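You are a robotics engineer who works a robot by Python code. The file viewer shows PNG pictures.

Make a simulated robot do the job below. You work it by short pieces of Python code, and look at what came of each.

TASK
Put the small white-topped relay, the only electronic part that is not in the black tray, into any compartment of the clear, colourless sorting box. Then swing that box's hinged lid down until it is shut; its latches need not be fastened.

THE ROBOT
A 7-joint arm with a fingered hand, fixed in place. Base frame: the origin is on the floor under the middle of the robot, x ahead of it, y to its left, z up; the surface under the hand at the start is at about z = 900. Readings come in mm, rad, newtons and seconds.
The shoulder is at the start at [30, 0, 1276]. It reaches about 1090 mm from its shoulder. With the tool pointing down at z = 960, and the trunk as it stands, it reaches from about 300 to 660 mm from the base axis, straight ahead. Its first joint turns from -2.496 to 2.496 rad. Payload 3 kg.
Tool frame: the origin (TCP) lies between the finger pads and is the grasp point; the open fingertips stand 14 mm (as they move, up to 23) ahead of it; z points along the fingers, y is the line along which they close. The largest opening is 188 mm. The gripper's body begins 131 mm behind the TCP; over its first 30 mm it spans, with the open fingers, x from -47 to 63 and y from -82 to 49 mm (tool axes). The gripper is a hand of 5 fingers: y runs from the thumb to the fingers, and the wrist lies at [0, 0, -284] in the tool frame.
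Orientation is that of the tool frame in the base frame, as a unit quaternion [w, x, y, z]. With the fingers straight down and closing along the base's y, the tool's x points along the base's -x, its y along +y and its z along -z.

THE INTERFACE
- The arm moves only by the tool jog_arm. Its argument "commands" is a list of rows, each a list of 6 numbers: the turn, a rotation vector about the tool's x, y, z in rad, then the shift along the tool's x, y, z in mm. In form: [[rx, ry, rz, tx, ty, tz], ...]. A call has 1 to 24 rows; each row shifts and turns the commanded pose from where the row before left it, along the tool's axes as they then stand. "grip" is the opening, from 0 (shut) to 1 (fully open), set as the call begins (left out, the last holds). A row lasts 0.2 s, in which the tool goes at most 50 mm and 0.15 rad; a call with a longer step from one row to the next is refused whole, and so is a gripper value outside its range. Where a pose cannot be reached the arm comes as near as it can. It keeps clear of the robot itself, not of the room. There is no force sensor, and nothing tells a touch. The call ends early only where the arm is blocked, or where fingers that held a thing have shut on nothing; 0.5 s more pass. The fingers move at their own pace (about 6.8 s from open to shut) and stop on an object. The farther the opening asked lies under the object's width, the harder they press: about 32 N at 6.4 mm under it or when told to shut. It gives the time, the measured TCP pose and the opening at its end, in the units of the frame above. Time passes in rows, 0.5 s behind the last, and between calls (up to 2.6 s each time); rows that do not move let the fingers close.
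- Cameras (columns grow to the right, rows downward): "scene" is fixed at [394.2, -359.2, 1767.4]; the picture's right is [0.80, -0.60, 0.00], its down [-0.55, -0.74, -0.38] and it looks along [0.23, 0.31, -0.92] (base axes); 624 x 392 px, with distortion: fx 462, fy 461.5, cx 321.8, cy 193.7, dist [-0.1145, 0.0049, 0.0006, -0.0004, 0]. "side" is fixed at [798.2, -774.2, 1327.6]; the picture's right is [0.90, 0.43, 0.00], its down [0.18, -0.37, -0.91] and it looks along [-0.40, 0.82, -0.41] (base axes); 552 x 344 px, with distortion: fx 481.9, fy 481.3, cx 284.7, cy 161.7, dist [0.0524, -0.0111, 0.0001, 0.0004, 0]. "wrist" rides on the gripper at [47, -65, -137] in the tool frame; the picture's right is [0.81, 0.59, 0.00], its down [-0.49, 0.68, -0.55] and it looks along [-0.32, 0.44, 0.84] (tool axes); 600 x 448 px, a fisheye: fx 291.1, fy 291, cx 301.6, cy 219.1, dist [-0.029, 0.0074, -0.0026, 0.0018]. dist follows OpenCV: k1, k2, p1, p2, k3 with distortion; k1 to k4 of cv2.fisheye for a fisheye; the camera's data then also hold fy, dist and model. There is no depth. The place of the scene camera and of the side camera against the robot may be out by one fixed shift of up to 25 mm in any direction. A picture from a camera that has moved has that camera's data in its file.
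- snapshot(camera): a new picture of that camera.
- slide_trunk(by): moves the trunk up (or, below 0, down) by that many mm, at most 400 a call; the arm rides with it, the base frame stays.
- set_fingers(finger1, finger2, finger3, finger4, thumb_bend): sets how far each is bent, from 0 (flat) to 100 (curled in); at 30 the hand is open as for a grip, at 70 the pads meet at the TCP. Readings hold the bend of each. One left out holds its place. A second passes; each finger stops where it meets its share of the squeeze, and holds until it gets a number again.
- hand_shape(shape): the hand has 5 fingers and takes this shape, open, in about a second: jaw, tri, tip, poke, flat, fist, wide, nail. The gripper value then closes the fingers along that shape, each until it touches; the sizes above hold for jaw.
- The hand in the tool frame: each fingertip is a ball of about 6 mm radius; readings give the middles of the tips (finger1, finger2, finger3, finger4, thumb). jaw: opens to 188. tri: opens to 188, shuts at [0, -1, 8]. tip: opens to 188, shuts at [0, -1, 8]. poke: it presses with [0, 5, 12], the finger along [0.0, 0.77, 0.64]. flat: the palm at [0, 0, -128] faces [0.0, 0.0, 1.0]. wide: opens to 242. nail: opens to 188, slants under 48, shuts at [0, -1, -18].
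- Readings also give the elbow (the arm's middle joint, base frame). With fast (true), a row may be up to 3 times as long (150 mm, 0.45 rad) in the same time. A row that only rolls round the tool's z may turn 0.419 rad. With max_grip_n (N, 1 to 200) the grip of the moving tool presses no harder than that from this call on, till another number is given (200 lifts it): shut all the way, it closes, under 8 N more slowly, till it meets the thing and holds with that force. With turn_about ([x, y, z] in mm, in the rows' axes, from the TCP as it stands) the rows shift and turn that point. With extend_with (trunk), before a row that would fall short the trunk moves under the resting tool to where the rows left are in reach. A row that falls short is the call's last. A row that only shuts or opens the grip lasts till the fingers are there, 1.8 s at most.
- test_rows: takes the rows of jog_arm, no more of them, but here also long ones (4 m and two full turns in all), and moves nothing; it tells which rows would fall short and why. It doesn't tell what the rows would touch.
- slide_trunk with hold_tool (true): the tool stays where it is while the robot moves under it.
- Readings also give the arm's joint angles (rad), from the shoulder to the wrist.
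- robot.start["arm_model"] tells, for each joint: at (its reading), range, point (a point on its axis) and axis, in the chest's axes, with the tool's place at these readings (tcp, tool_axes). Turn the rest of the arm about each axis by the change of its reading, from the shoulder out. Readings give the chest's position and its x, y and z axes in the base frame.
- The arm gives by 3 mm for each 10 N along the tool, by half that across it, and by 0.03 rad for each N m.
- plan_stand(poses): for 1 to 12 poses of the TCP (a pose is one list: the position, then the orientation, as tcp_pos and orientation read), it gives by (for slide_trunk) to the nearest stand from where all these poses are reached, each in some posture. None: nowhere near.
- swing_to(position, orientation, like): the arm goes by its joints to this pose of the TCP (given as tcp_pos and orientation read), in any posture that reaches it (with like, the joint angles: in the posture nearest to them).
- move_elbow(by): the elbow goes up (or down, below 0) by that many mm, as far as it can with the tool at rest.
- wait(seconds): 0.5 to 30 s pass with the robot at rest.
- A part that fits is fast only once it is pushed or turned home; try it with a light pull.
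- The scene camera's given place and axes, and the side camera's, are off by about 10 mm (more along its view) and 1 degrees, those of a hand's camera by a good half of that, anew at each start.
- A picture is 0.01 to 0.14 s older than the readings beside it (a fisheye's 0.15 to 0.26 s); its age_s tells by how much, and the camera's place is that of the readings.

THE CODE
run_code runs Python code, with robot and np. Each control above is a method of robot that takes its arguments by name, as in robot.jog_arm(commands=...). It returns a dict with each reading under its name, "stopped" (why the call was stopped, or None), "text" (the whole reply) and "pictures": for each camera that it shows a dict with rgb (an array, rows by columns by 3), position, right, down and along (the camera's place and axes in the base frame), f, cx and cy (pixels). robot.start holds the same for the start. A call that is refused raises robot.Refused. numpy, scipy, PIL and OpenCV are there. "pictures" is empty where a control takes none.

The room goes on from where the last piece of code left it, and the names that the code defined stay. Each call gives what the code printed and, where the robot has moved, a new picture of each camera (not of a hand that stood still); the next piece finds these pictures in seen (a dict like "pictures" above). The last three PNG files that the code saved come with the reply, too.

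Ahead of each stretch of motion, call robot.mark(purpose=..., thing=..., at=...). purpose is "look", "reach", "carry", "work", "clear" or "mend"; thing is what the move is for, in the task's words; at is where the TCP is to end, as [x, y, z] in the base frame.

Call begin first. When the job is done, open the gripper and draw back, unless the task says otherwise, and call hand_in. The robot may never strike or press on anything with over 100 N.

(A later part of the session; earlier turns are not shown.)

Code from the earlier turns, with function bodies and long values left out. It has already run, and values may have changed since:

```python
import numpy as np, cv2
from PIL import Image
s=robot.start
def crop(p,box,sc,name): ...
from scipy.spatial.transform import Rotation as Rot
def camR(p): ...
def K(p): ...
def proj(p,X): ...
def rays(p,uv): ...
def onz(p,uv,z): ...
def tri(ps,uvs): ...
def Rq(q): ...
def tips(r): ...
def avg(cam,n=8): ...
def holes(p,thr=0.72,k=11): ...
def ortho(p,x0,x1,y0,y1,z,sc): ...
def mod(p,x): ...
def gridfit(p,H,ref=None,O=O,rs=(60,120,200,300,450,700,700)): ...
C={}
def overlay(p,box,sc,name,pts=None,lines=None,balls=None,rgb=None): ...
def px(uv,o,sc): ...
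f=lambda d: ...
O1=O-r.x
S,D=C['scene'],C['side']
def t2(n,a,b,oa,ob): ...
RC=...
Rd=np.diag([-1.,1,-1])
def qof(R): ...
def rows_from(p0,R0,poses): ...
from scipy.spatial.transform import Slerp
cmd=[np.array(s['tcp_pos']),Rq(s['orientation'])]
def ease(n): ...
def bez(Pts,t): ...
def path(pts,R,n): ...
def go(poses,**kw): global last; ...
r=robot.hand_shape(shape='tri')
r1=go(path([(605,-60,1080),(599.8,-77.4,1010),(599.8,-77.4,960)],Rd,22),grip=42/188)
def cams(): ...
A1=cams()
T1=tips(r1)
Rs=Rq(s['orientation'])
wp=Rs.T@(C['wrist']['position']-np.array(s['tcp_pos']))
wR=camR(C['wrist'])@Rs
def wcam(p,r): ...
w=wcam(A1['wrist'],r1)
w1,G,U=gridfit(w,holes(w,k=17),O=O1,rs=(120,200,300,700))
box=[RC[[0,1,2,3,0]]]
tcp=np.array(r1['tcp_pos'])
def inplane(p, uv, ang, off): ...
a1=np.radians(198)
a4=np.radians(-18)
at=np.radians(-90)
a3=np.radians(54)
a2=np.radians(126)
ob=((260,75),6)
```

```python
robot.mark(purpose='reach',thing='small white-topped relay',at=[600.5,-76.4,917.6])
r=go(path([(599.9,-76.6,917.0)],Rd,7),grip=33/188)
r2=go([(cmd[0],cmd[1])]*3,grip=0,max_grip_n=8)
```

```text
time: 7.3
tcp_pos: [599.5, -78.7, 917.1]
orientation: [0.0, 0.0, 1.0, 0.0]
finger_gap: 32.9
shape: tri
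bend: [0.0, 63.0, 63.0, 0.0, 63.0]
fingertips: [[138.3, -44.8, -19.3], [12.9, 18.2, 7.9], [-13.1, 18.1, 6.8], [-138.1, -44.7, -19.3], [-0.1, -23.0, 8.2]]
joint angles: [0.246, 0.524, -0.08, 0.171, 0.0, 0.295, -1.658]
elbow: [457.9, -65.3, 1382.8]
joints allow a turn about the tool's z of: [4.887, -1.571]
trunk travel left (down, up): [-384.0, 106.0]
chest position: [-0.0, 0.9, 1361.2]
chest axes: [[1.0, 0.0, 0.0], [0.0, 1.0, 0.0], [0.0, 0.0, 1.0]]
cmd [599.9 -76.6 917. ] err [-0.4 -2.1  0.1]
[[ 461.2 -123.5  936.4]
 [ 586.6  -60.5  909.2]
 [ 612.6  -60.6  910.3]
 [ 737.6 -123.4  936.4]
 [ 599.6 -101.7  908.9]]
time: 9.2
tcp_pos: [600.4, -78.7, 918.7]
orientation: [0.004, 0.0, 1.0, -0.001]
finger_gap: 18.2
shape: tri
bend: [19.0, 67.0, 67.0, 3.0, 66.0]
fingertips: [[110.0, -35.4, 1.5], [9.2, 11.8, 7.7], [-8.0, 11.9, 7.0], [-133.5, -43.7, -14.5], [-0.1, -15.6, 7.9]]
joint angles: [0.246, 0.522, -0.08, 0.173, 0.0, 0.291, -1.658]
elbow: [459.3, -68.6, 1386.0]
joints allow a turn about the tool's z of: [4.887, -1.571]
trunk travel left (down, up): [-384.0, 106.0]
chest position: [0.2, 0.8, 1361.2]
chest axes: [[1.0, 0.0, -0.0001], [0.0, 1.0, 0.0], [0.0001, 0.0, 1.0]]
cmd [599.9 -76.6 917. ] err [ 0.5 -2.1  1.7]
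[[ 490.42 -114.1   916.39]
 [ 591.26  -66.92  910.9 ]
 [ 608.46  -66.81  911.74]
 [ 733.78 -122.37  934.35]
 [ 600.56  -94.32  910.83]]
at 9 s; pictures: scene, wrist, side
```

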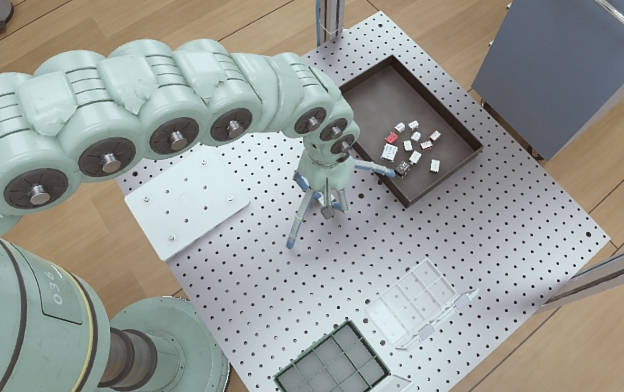

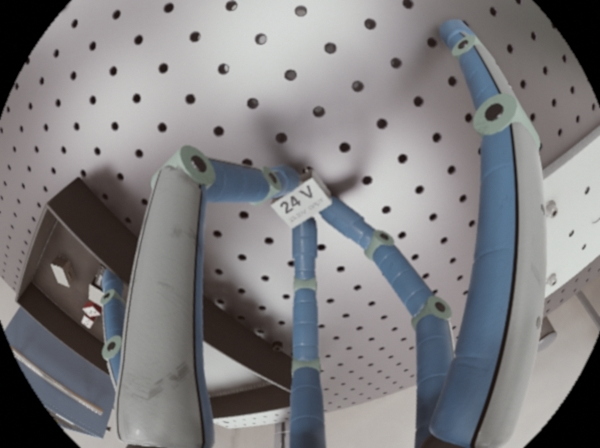

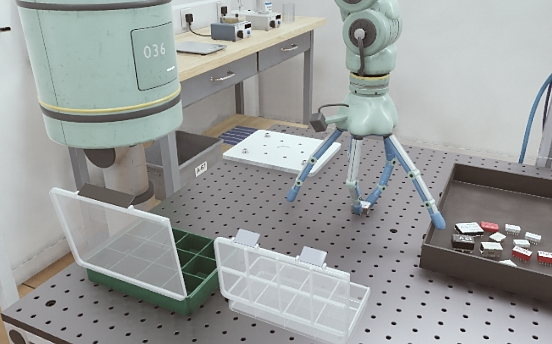

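```python
A2=cams(); sn=robot.snapshot(camera='wrist'); print(sn['text'])
T2=tips(r2); w=wcam(A2['wrist'],r2)
w2,G,U=gridfit(w,holes(w,k=21),O=O1,rs=(120,200,300,700))
overlay(w2,(230,130,390,270),8,'a.png',T2,lines=box,balls=T2)
tray=[[(722.3,-186.4,937),(723.4,105.2,937)]]
overlay(A2['side'],(260,110,500,290),6,'b.png',T2,lines=box+tray,balls=T2)
overlay(A2['scene'],(265,100,490,260),6,'c.png',T2,lines=box+tray,balls=T2)
```

```text
scene 1.1003009382408135
side 1.12245910868119
wrist 1.2682898738246717
taken
118 rms 0.14633499187339216 [0.01 0.01 0.09] [ 0.51  0.93 -0.87]
at 9 s; pictures: a.png, b.png, c.png
```

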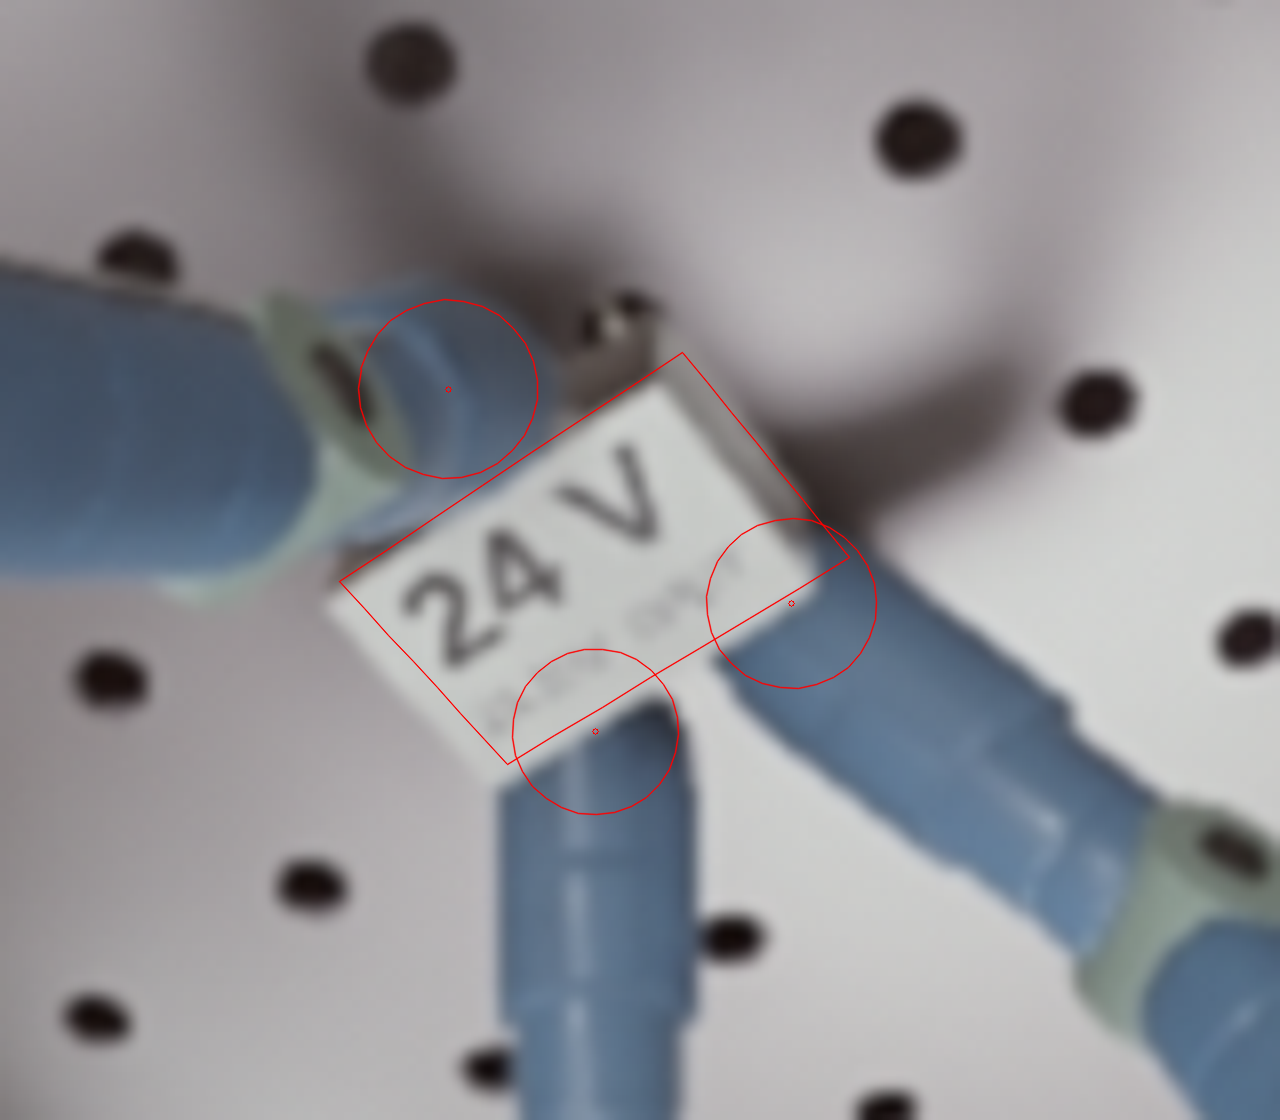

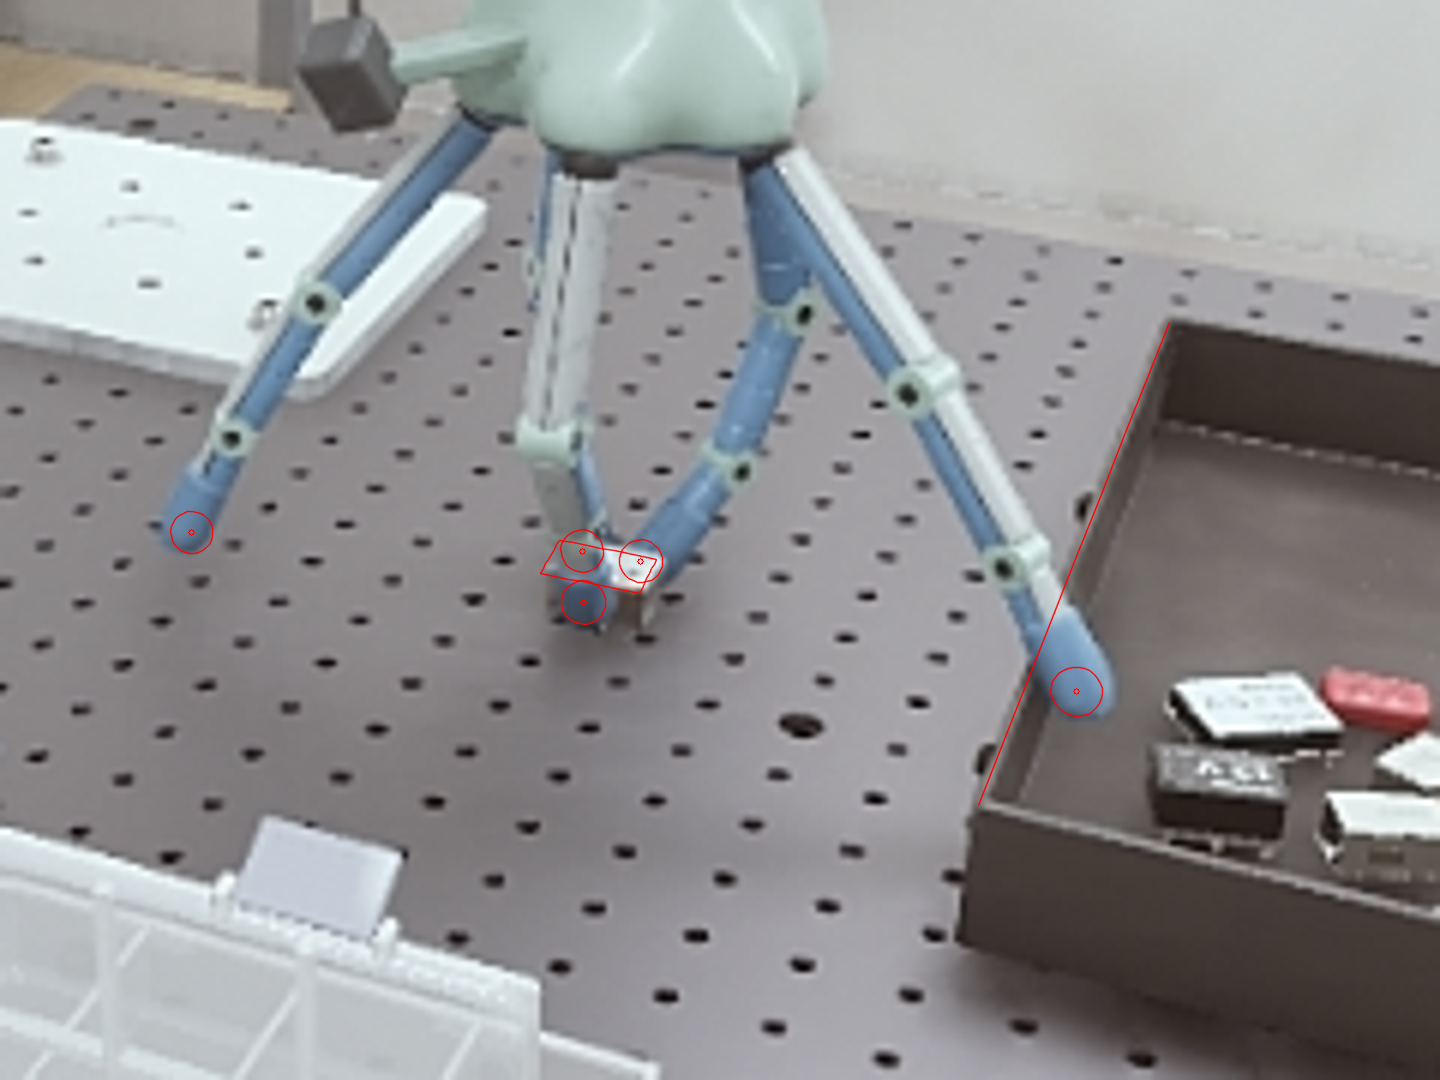

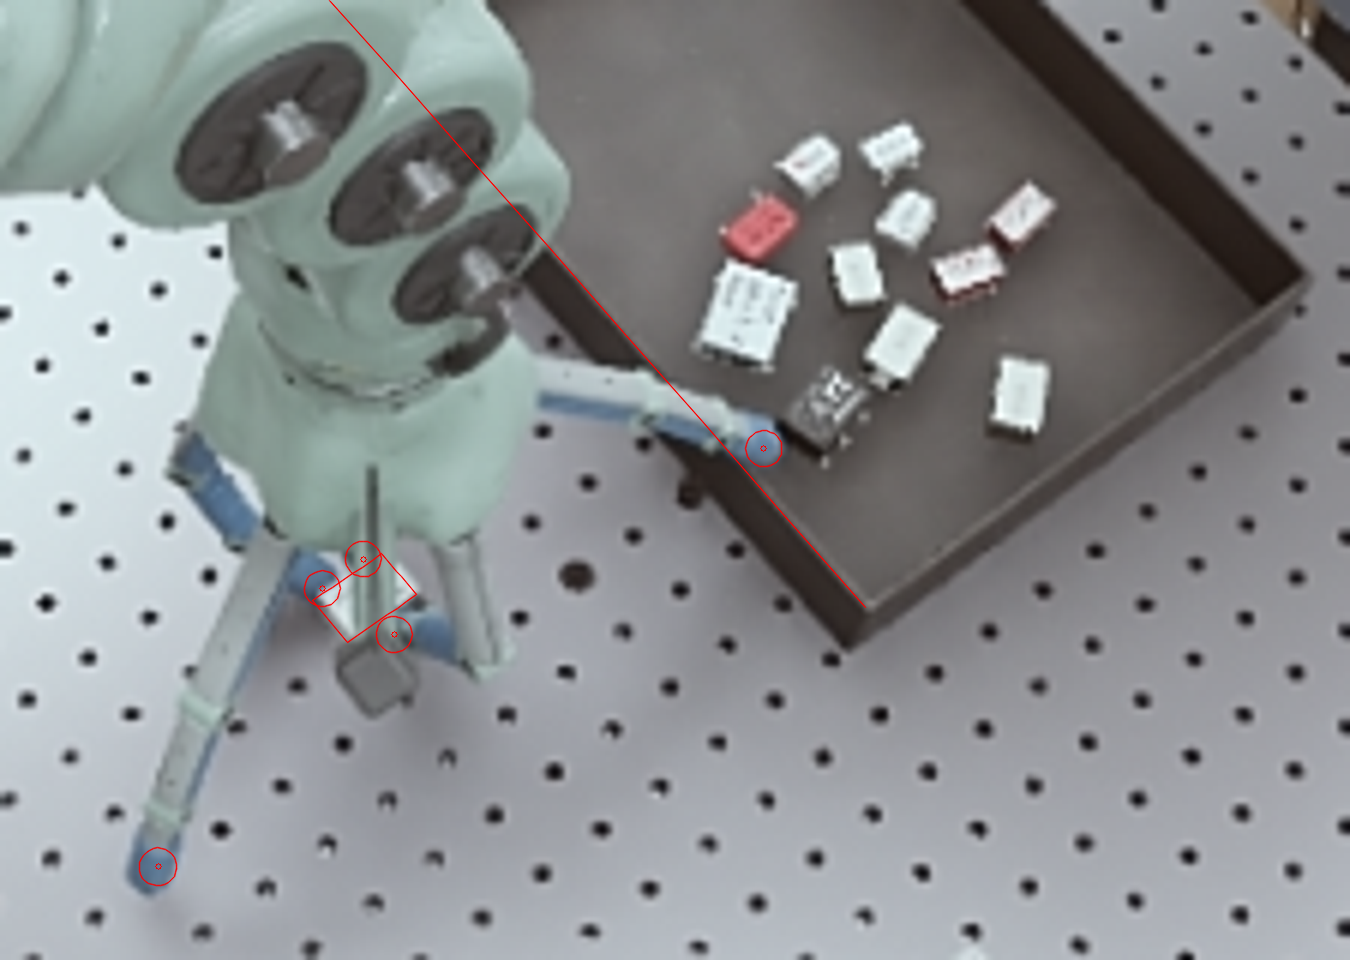

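```python
overlay(C['side'],(40,175,240,325),7,'a.png')
overlay(C['scene'],(265,310,425,392),8,'b.png')
print(tri([S,D],[px((1170,1120),(0,0),3),px((562,892),(0,0),3)]))
for z in (928,932,936):
    print(z,onz(S,px([(1050,960),(1170,1120),(822,1132)],(0,0),3),z),onz(D,px([(520,686),(640,720),(600,838),(645,785)],(0,0),3),z))
for z in (914.2,916,918): print(onz(w,px([(660,385),(820,592),(492,790),(326,603)],(230,130),8),z))
```

```text
(array([ 489.22, -408.56,  929.47]), [np.float64(0.005439007837278169), np.float64(0.005439007837207134)])
928 [[ 490.75 -294.41  928.  ]
 [ 489.41 -408.67  928.  ]
 [ 325.72 -293.2   928.  ]] [[ 378.26 -291.62  928.  ]
 [ 448.59 -291.5   928.  ]
 [ 482.28 -372.77  928.  ]
 [ 479.05 -333.66  928.  ]]
932 [[ 490.23 -294.66  932.  ]
 [ 488.9  -408.37  932.  ]
 [ 325.98 -293.45  932.  ]] [[ 382.52 -296.55  932.  ]
 [ 452.13 -296.42  932.  ]
 [ 485.48 -376.85  932.  ]
 [ 482.28 -338.15  932.  ]]
936 [[ 489.71 -294.91  936.  ]
 [ 488.38 -408.08  936.  ]
 [ 326.25 -293.71  936.  ]] [[ 386.78 -301.47  936.  ]
 [ 455.67 -301.34  936.  ]
 [ 488.67 -380.94  936.  ]
 [ 485.5  -342.64  936.  ]]
[[587.97 -88.14 914.2 ]
 [588.15 -68.81 914.2 ]
 [616.52 -69.06 914.2 ]
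 [616.2  -88.39 914.2 ]]
[[587.53 -88.85 916.  ]
 [587.71 -69.77 916.  ]
 [615.71 -70.02 916.  ]
 [615.39 -89.09 916.  ]]
[[587.05 -89.64 918.  ]
 [587.22 -70.83 918.  ]
 [614.81 -71.08 918.  ]
 [614.5  -89.87 918.  ]]
at 9 s; pictures: a.png, b.png
```

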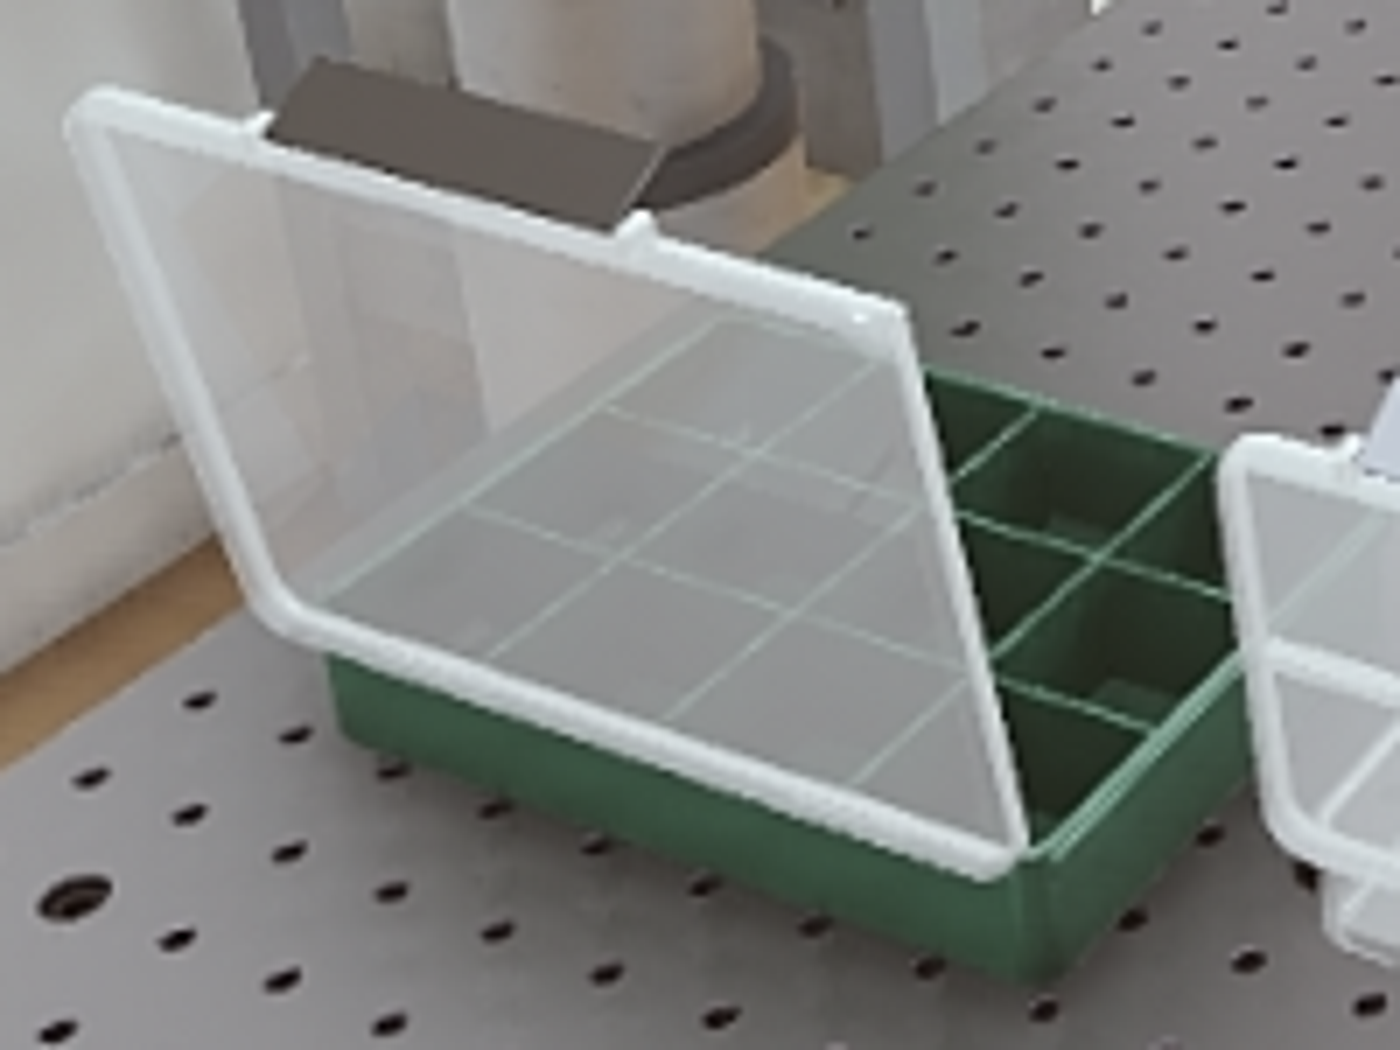

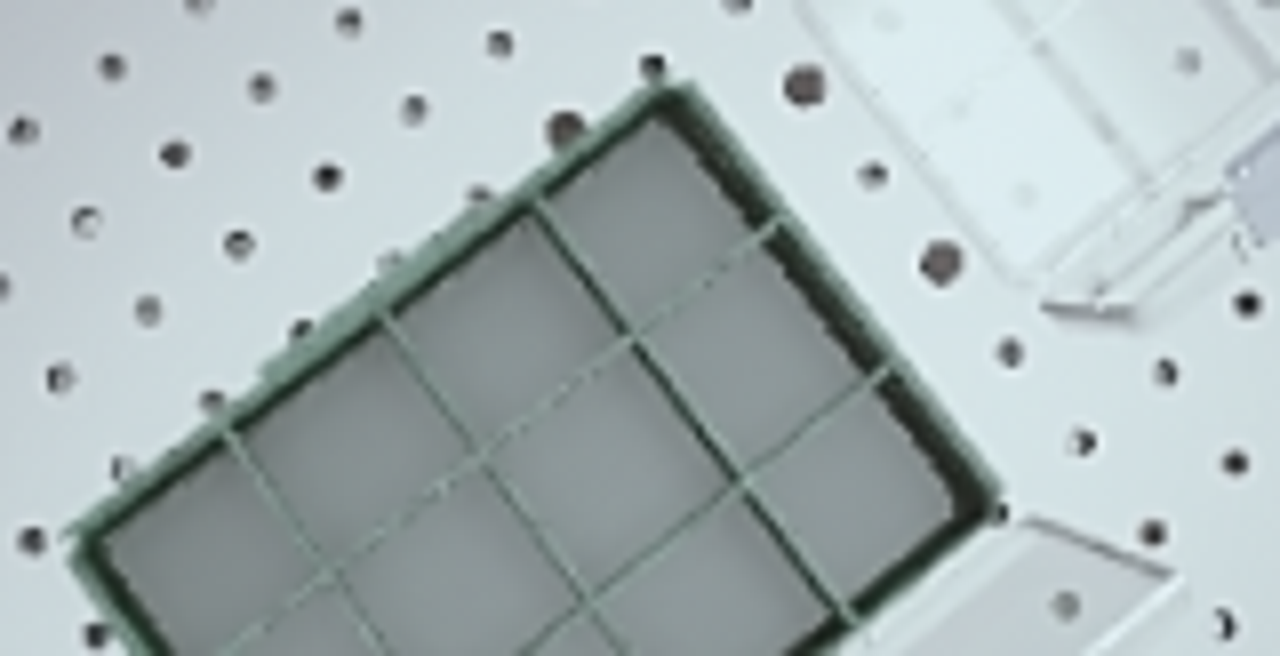

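```python
Rx=lambda d:Rot.from_euler('x',d,degrees=True).as_matrix()
Ry=lambda d:Rot.from_euler('y',d,degrees=True).as_matrix()
Rz=lambda d:Rot.from_euler('z',d,degrees=True).as_matrix()
Rp=Rx(-5)@Rd
pp=path([(600,-76.6,965),(600,-76.6,1000),(550,-250,985),(542,-311,980),(542,-311,957)],Rp,22)
rows=rows_from(cmd[0],cmd[1],pp); print(np.array(rows)[:,3:])
t=robot.test_rows(commands=rows); print(t['text'])
if 'would fall short' not in t['text']:
    robot.mark(purpose='carry',thing='small white-topped relay',at=[542,-314,941])
    r3=go(pp)
```

```text
[[ -0.    -0.    -1.44]
 [ -0.    -0.02  -4.08]
 [  0.04  -0.2   -6.28]
 [  0.22  -0.84  -7.92]
 [  0.63  -2.33  -8.88]
 [  1.36  -4.98  -9.07]
 [  2.41  -8.83  -8.49]
 [  3.69 -13.59  -7.2 ]
 [  5.02 -18.63  -5.38]
 [  6.15 -23.16  -3.25]
 [  6.88 -26.38  -1.09]
 [  7.07 -27.71   0.87]
 [  6.67 -26.9    2.45]
 [  5.79 -24.15   3.58]
 [  4.59 -19.95   4.24]
 [  3.29 -15.05   4.51]
 [  2.11 -10.22   4.47]
 [  1.18  -6.06   4.18]
 [  0.55  -2.97   3.66]
 [  0.2   -1.05   2.92]
 [  0.04  -0.15   1.92]
 [  0.     0.04   0.68]]
every row is in reach
fingertips at the last pose, as now bent (base frame): [[432.0, -347.0, 959.0], [533.0, -300.0, 950.0], [551.0, -300.0, 950.0], [675.0, -353.0, 975.0], [542.0, -327.0, 951.0]]
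time: 14.1
tcp_pos: [541.1, -310.6, 956.9]
orientation: [-0.003, -0.001, 0.999, -0.044]
finger_gap: 17.9
shape: tri
bend: [25.0, 67.0, 66.0, 25.0, 66.0]
fingertips: [[103.0, -32.0, 5.8], [9.2, 11.8, 7.7], [-8.0, 11.9, 7.0], [-103.4, -33.0, 5.0], [-0.1, -15.6, 7.9]]
joint angles: [0.476, 0.499, 0.016, 0.173, -0.103, 0.305, -2.021]
elbow: [411.8, -207.6, 1411.3]
joints allow a turn about the tool's z of: [5.236, -1.047]
trunk travel left (down, up): [-384.0, 106.0]
chest position: [0.1, 0.9, 1361.2]
chest axes: [[1.0, 0.0, 0.0], [0.0, 1.0, 0.0], [0.0, 0.0, 1.0]]
cmd [ 542. -311.  957.] err [-0.9  0.4 -0.1]
[[ 438.14 -343.16  954.56]
 [ 531.83 -299.54  948.25]
 [ 549.03 -299.35  948.83]
 [ 644.54 -343.73  954.19]
 [ 541.19 -326.83  950.4 ]]
at 14 s; pictures: scene, wrist, side
```

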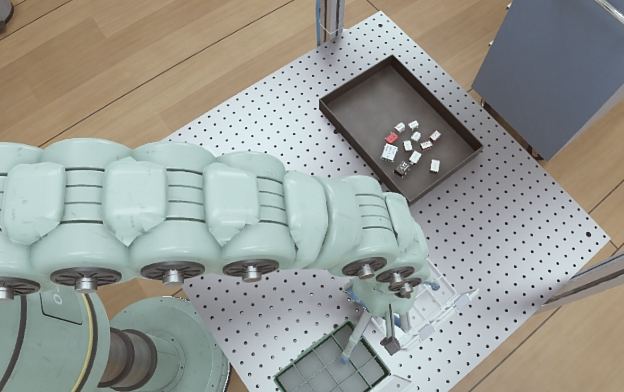

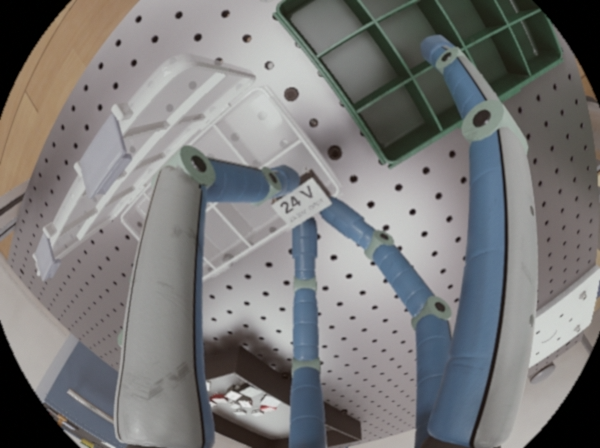

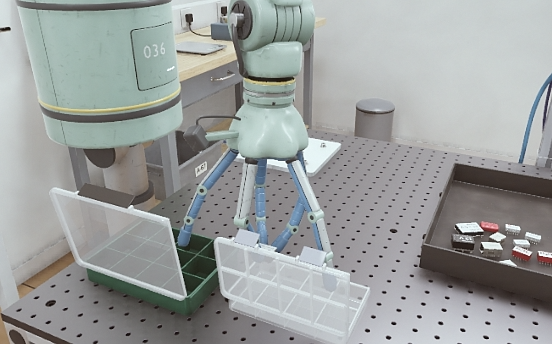

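```python
A3=cams(); T3=tips(r3); w=wcam(A3['wrist'],r3)
w3,G,U=gridfit(w,holes(w,k=17),O=O1,rs=(250,300,400,700))
zr=924.3
grid=[[(x,-294,zr),(x,-377,zr)] for x in (524.5,562.7,601.5,640.3,678.3)]+[[(524.5,y,zr),(678.3,y,zr)] for y in (-294,-336,-377)]
overlay(w3,(110,60,380,300),6,'a.png',T3,lines=grid)
overlay(w3,(20,30,350,300),5,'b.png')
overlay(A3['side'],(160,170,390,344),6,'c.png',T3,lines=grid,balls=T3)
```

```text
scene 1.1027072393810196
side 1.1262953885663962
wrist 1.777371797614308
154 rms 0.10034315510184258 [ 0.01 -0.12  0.02] [-0.41  0.55 -0.92]
at 14 s; pictures: a.png, b.png, c.png
```

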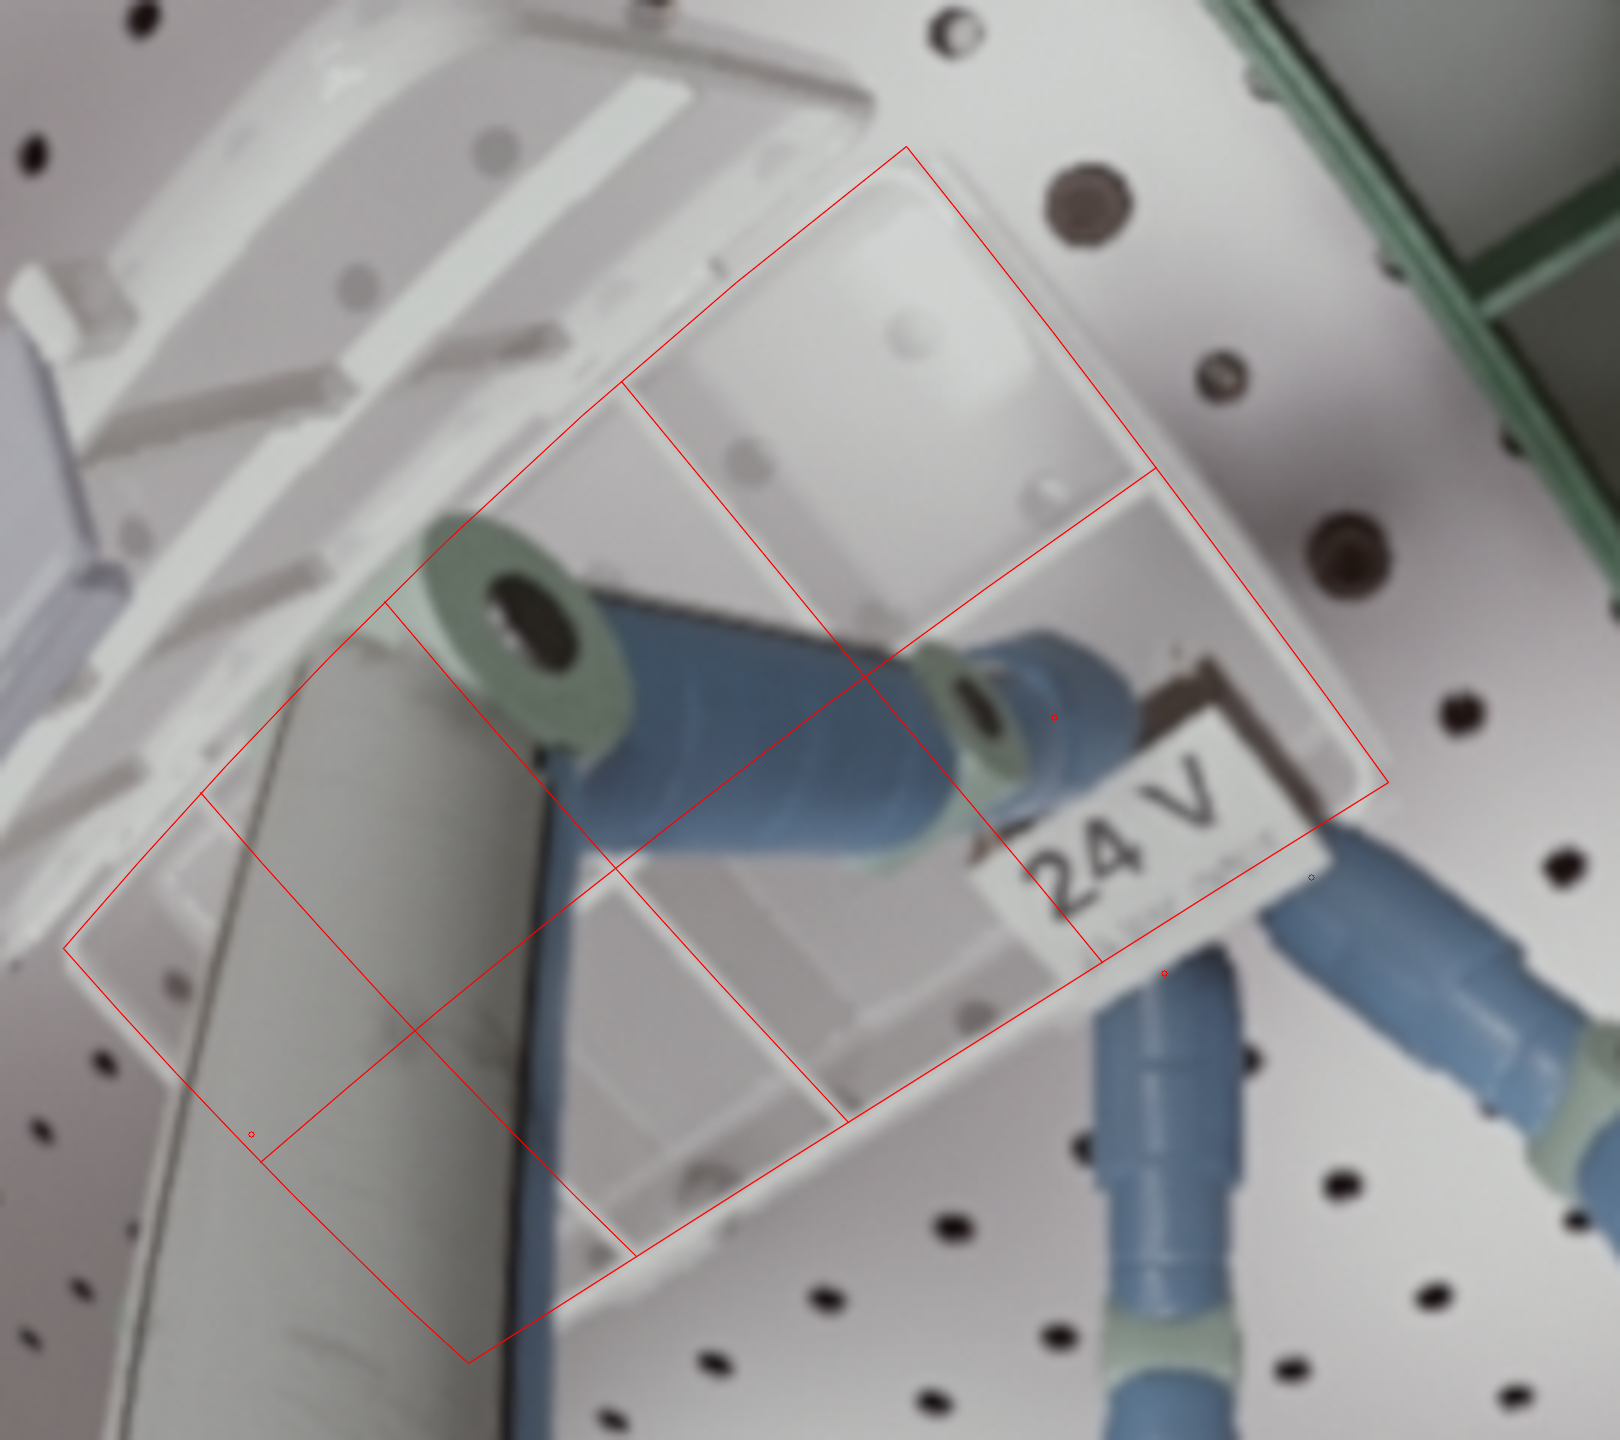

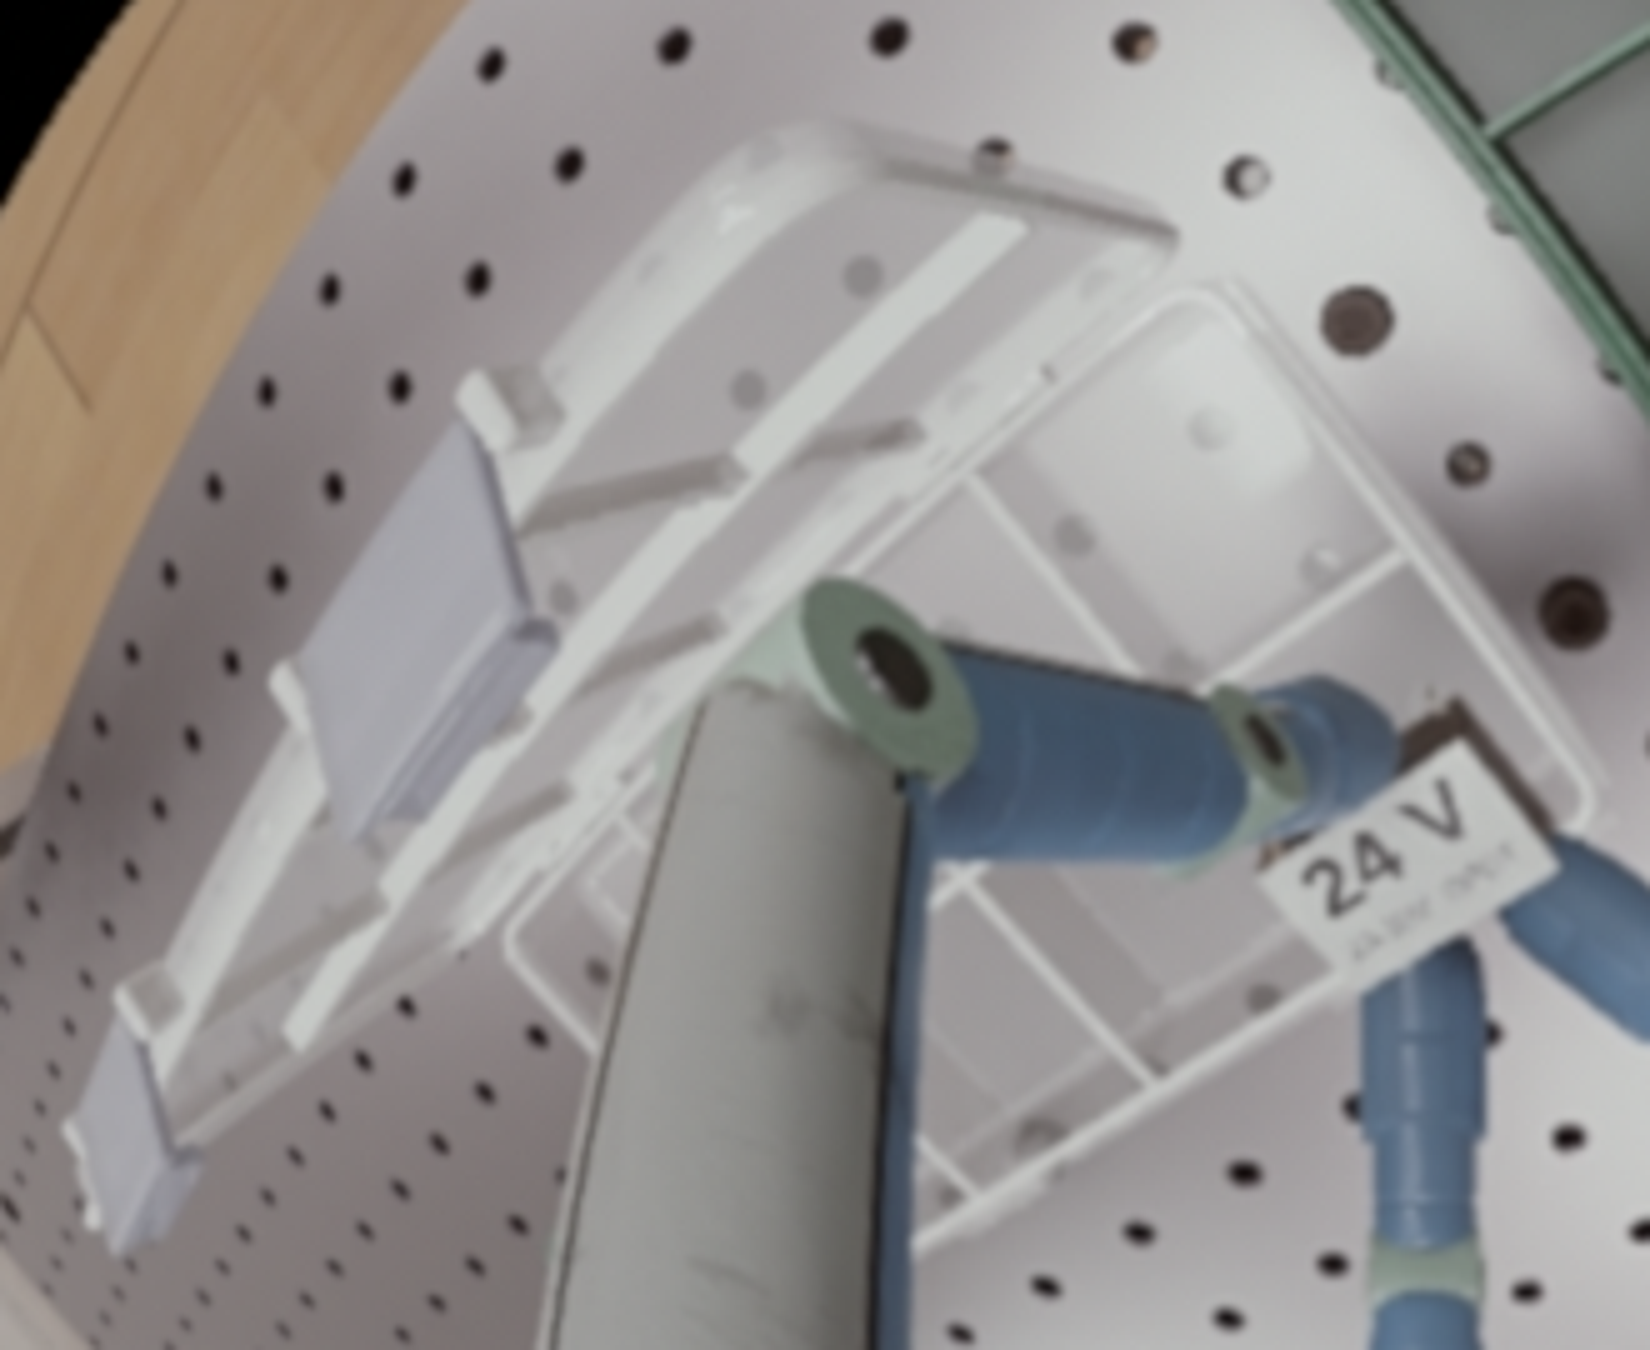

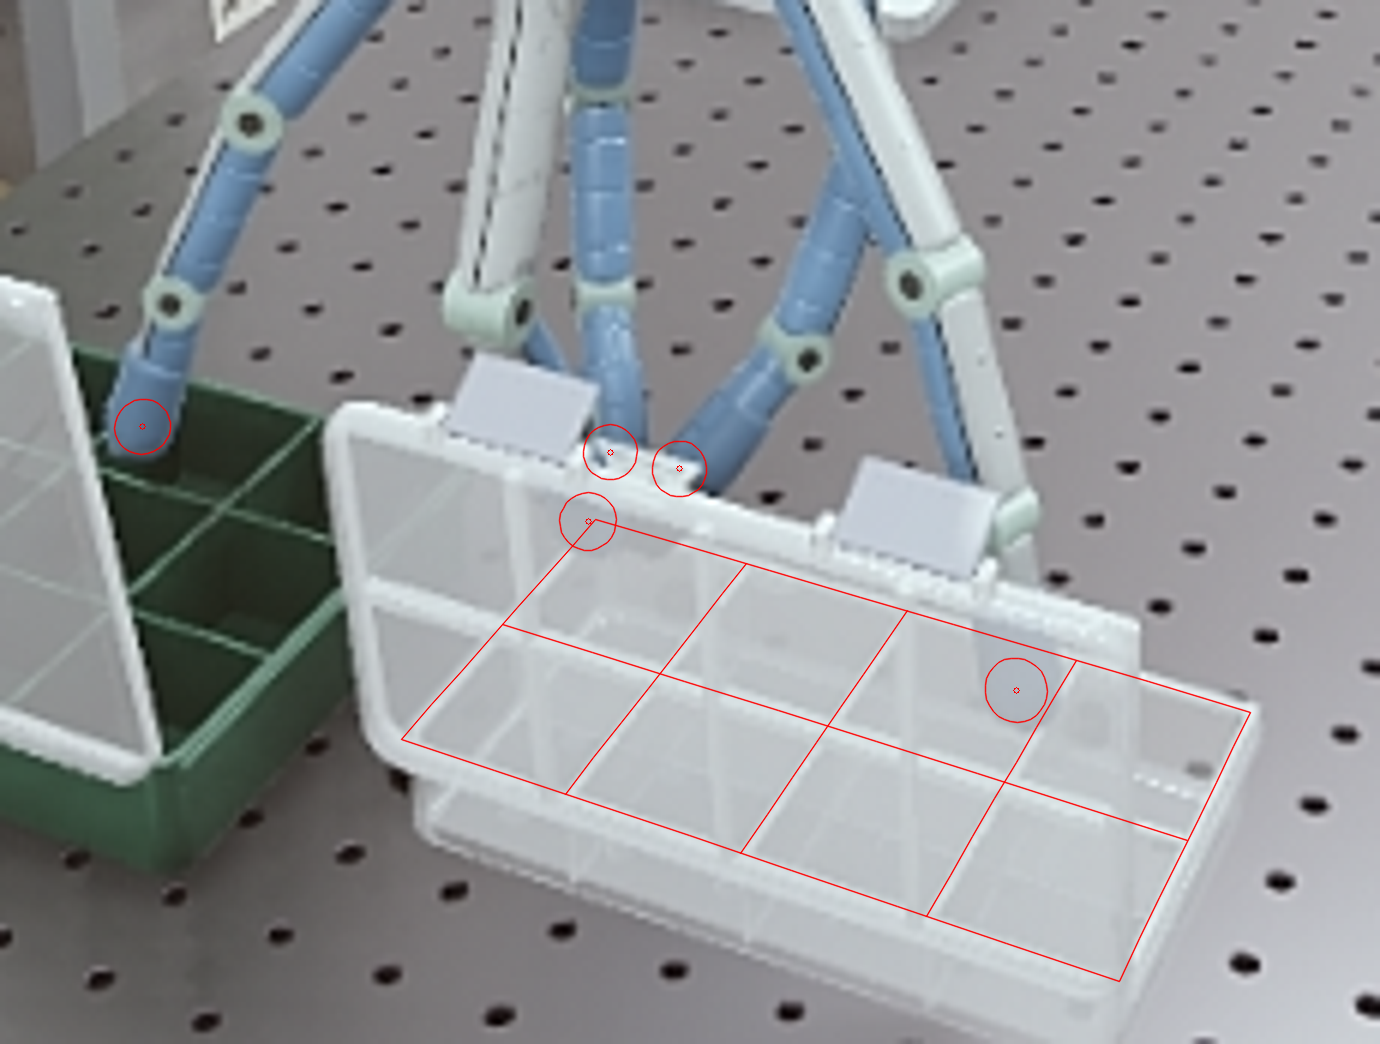

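```python
robot.mark(purpose='carry',thing='small white-topped relay',at=[542.6,-313,940])
r4=go(path([(542.9,-313,950),(542.9,-313,940)],Rp,5))
e=np.array(r4['tcp_pos'])-[542.6,-313,940]
if np.abs(e).max()<2.5 and r4['stopped'] is None:
    Image.fromarray(r4['pictures']['wrist']['rgb']).save('a.png') if 'wrist' in r4['pictures'] else None
    robot.mark(purpose='clear',thing='small white-topped relay',at=[542.6,-313,940])
    r5=go([(cmd[0],cmd[1])],grip=26/188)
```

```text
time: 15.6
tcp_pos: [543.6, -312.3, 940.6]
orientation: [-0.003, -0.001, 0.999, -0.044]
finger_gap: 17.8
shape: tri
bend: [25.0, 67.0, 66.0, 25.0, 66.0]
fingertips: [[103.0, -32.0, 5.8], [9.2, 11.8, 7.7], [-8.0, 11.9, 7.0], [-103.4, -33.0, 5.0], [-0.1, -15.6, 7.9]]
joint angles: [0.48, 0.518, 0.016, 0.155, -0.099, 0.309, -2.025]
elbow: [417.5, -207.9, 1396.8]
joints allow a turn about the tool's z of: [5.236, -1.047]
trunk travel left (down, up): [-384.0, 106.0]
chest position: [-0.0, 0.9, 1361.2]
chest axes: [[1.0, 0.0, 0.0], [0.0, 1.0, 0.0], [0.0, 0.0, 1.0]]
cmd [ 542.9 -313.   940. ] err [0.7 0.7 0.6]
[[ 440.64 -344.86  938.26]
 [ 534.33 -301.24  931.95]
 [ 551.53 -301.05  932.53]
 [ 647.04 -345.43  937.89]
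 [ 543.69 -328.53  934.1 ]]
time: 16.6
tcp_pos: [543.6, -312.4, 940.8]
orientation: [-0.003, -0.001, 0.999, -0.045]
finger_gap: 26.1
shape: tri
bend: [25.0, 65.0, 65.0, 25.0, 64.0]
fingertips: [[103.0, -32.0, 5.8], [11.4, 14.8, 6.7], [-11.4, 14.3, 7.1], [-103.4, -33.0, 5.0], [0.1, -18.6, 6.9]]
joint angles: [0.48, 0.518, 0.016, 0.155, -0.099, 0.309, -2.025]
elbow: [412.3, -208.7, 1392.4]
joints allow a turn about the tool's z of: [5.236, -1.047]
trunk travel left (down, up): [-384.0, 106.0]
chest position: [-0.0, 0.9, 1361.2]
chest axes: [[1.0, 0.0, 0.0], [0.0, 1.0, 0.0], [0.0, 0.0, 1.0]]
cmd [ 542.9 -313.   940. ] err [0.7 0.6 0.8]
[[ 440.64 -344.97  938.53]
 [ 532.13 -298.28  932.87]
 [ 554.93 -298.78  932.37]
 [ 647.04 -345.54  938.16]
 [ 543.5  -331.55  935.6 ]]
at 17 s; pictures: scene, wrist, side
```

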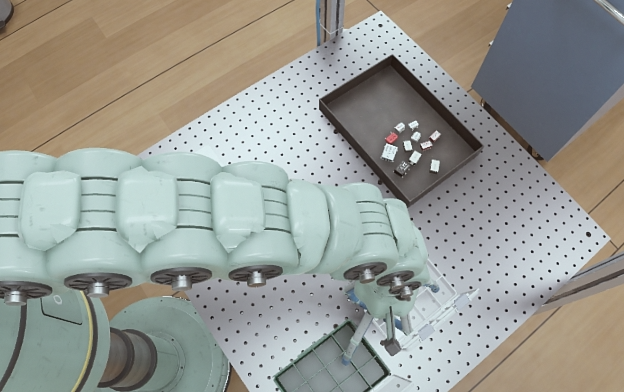

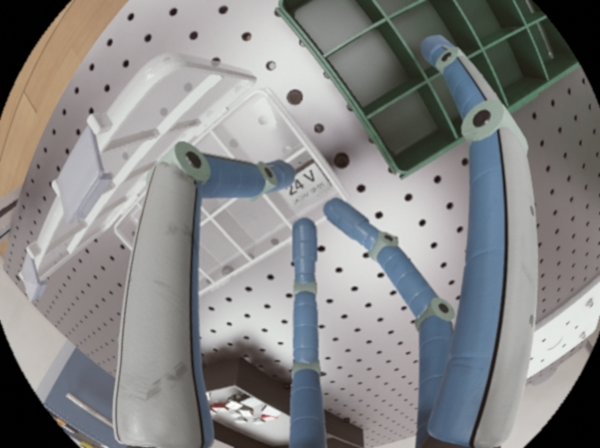

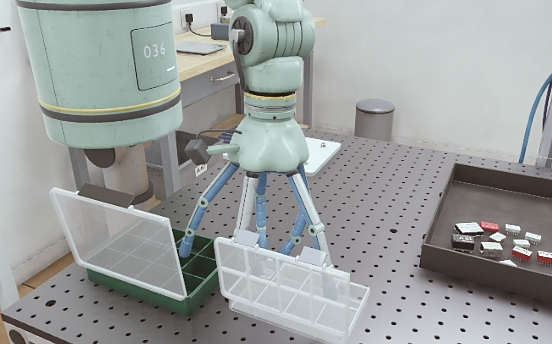

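```python
A5=cams(); w=wcam(A5['wrist'],r5)
w5,G,U=gridfit(w,holes(w,k=17),O=O1,rs=(250,300,400,700))
overlay(w5,(240,130,370,250),9,'a.png',lines=grid)
ow=((20,30),5); ob=((205,220),8)
for n,a,b in [('rib x1',(735,465),(340,445)),('rib end-',(1005,222),(128,380)),('rib end+',(297,1038),(1120,690)),('lug0',(475,392),(218,160)),('lug1',(283,680),(412,215)),('lug2',(125,995),(735,305)),('latch f0',(525,615),(280,68)),('latch f1',(350,835),(440,112)),('rib1 low',(915,430),(372,650))]:
    print(n,tri([w3,D],[px(a,*ow),px(b,*ob)]))
Hy,Hz=-380.,924.5
def lidpt(th,sv,nv,x=596):
    t=np.radians(th); return np.array([x,Hy+sv*np.cos(t)-nv*np.sin(t),Hz+sv*np.sin(t)+nv*np.cos(t)])
def lidlines(th): return [[lidpt(th,a,nv,x) for a,x in [(0,522),(90,522),(90,681),(0,681),(0,522)]] for nv in (-3,3.5)]
overlay(w3,(20,30,350,300),4,'b.png',lines=lidlines(100))
overlay(D,(205,220,380,344),7,'c.png',lines=lidlines(100))
pp=path([(543,-312,1000),(548,-296,1060),(580,-305,1048),(596,-318,1044),(596,-321,1042)],Rp,24)
print(np.array([p for p,_ in pp]))
print(robot.test_rows(commands=rows_from(cmd[0],cmd[1],pp))['text'])
th=np.array([0,-100.2,8.3])
W=[(pp[-1][0],Rp),((596,-321,1000),Rp)]+[(lidpt(a,75,11)-Rp@th,Rp) for a in (100,80,60,40,20,0)]
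print([p for p,_ in W]);print(robot.test_rows(commands=rows_from(cmd[0],cmd[1],W))['text'])
```

```text
scene 1.1010759838762343
side 1.1235873166546546
wrist 2.972698469388761
133 rms 0.19890833623915052 [ 0.08 -0.16  0.02] [-0.77 -0.42 -0.58]
rib x1 (array([ 562.24, -389.01,  971.81]), [np.float64(0.11309711255219879), np.float64(0.11309711255224719)])
rib end- (array([ 527.03, -388.42,  971.4 ]), [np.float64(0.6089994242158036), np.float64(0.6089994242158939)])
rib end+ (array([ 677.85, -387.73,  970.35]), [np.float64(0.23859129568940476), np.float64(0.23859129568960336)])
lug0 (array([ 548.33, -395.62, 1019.65]), [np.float64(0.19746518862408288), np.float64(0.19746518862412954)])
lug1 (array([ 578.54, -395.74, 1019.56]), [np.float64(0.3004836059785614), np.float64(0.3004836059786648)])
lug2 (array([ 626.01, -395.65, 1019.74]), [np.float64(0.24901274465915277), np.float64(0.24901274465916778)])
latch f0 (array([ 550.23, -380.99, 1026.7 ]), [np.float64(0.1816267590849646), np.float64(0.1816267590849717)])
latch f1 (array([ 575.4 , -381.67, 1026.62]), [np.float64(0.28474998089258974), np.float64(0.2847499808926646)])
rib1 low (array([ 562.61, -384.05,  931.18]), [np.float64(0.5043002296786707), np.float64(0.504300229678546)])
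[[ 542.9  -312.97  941.52]
 [ 542.93 -312.85  945.9 ]
 [ 543.03 -312.54  952.84]
 [ 543.29 -311.96  961.95]
 [ 543.83 -311.07  972.74]
 [ 544.83 -309.91  984.56]
 [ 546.45 -308.59  996.69]
 [ 548.83 -307.29 1008.39]
 [ 552.04 -306.23 1018.98]
 [ 556.08 -305.59 1027.95]
 [ 560.82 -305.51 1035.  ]
 [ 566.06 -306.06 1040.06]
 [ 571.51 -307.21 1043.28]
 [ 576.85 -308.85 1044.97]
 [ 581.79 -310.81 1045.51]
 [ 586.09 -312.91 1045.32]
 [ 589.58 -314.94 1044.74]
 [ 592.21 -316.76 1044.05]
 [ 594.02 -318.26 1043.39]
 [ 595.13 -319.4  1042.86]
 [ 595.71 -320.18 1042.47]
 [ 595.94 -320.67 1042.2 ]
 [ 596.   -320.92 1042.05]
 [ 596.   -321.   1042.  ]]
every row is in reach
fingertips at the last pose, as now bent (base frame): [[493.0, -355.0, 1039.0], [585.0, -307.0, 1034.0], [607.0, -308.0, 1034.0], [699.0, -355.0, 1040.0], [596.0, -341.0, 1037.0]]
[array([ 596., -321., 1042.]), (596, -321, 1000), array([ 596.  , -303.31,  995.99]), array([ 596.  , -277.27,  999.81]), array([ 596.  , -251.48,  994.49]), array([ 596.  , -229.08,  980.67]), array([ 596.  , -212.74,  960.02]), array([ 596.  , -204.46,  935.04])]
every row is in reach
fingertips at the last pose, as now bent (base frame): [[493.0, -238.0, 933.0], [585.0, -191.0, 927.0], [607.0, -192.0, 927.0], [699.0, -238.0, 933.0], [596.0, -224.0, 930.0]]
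at 17 s; pictures: scene, wrist, side, a.png, b.png, c.png
```

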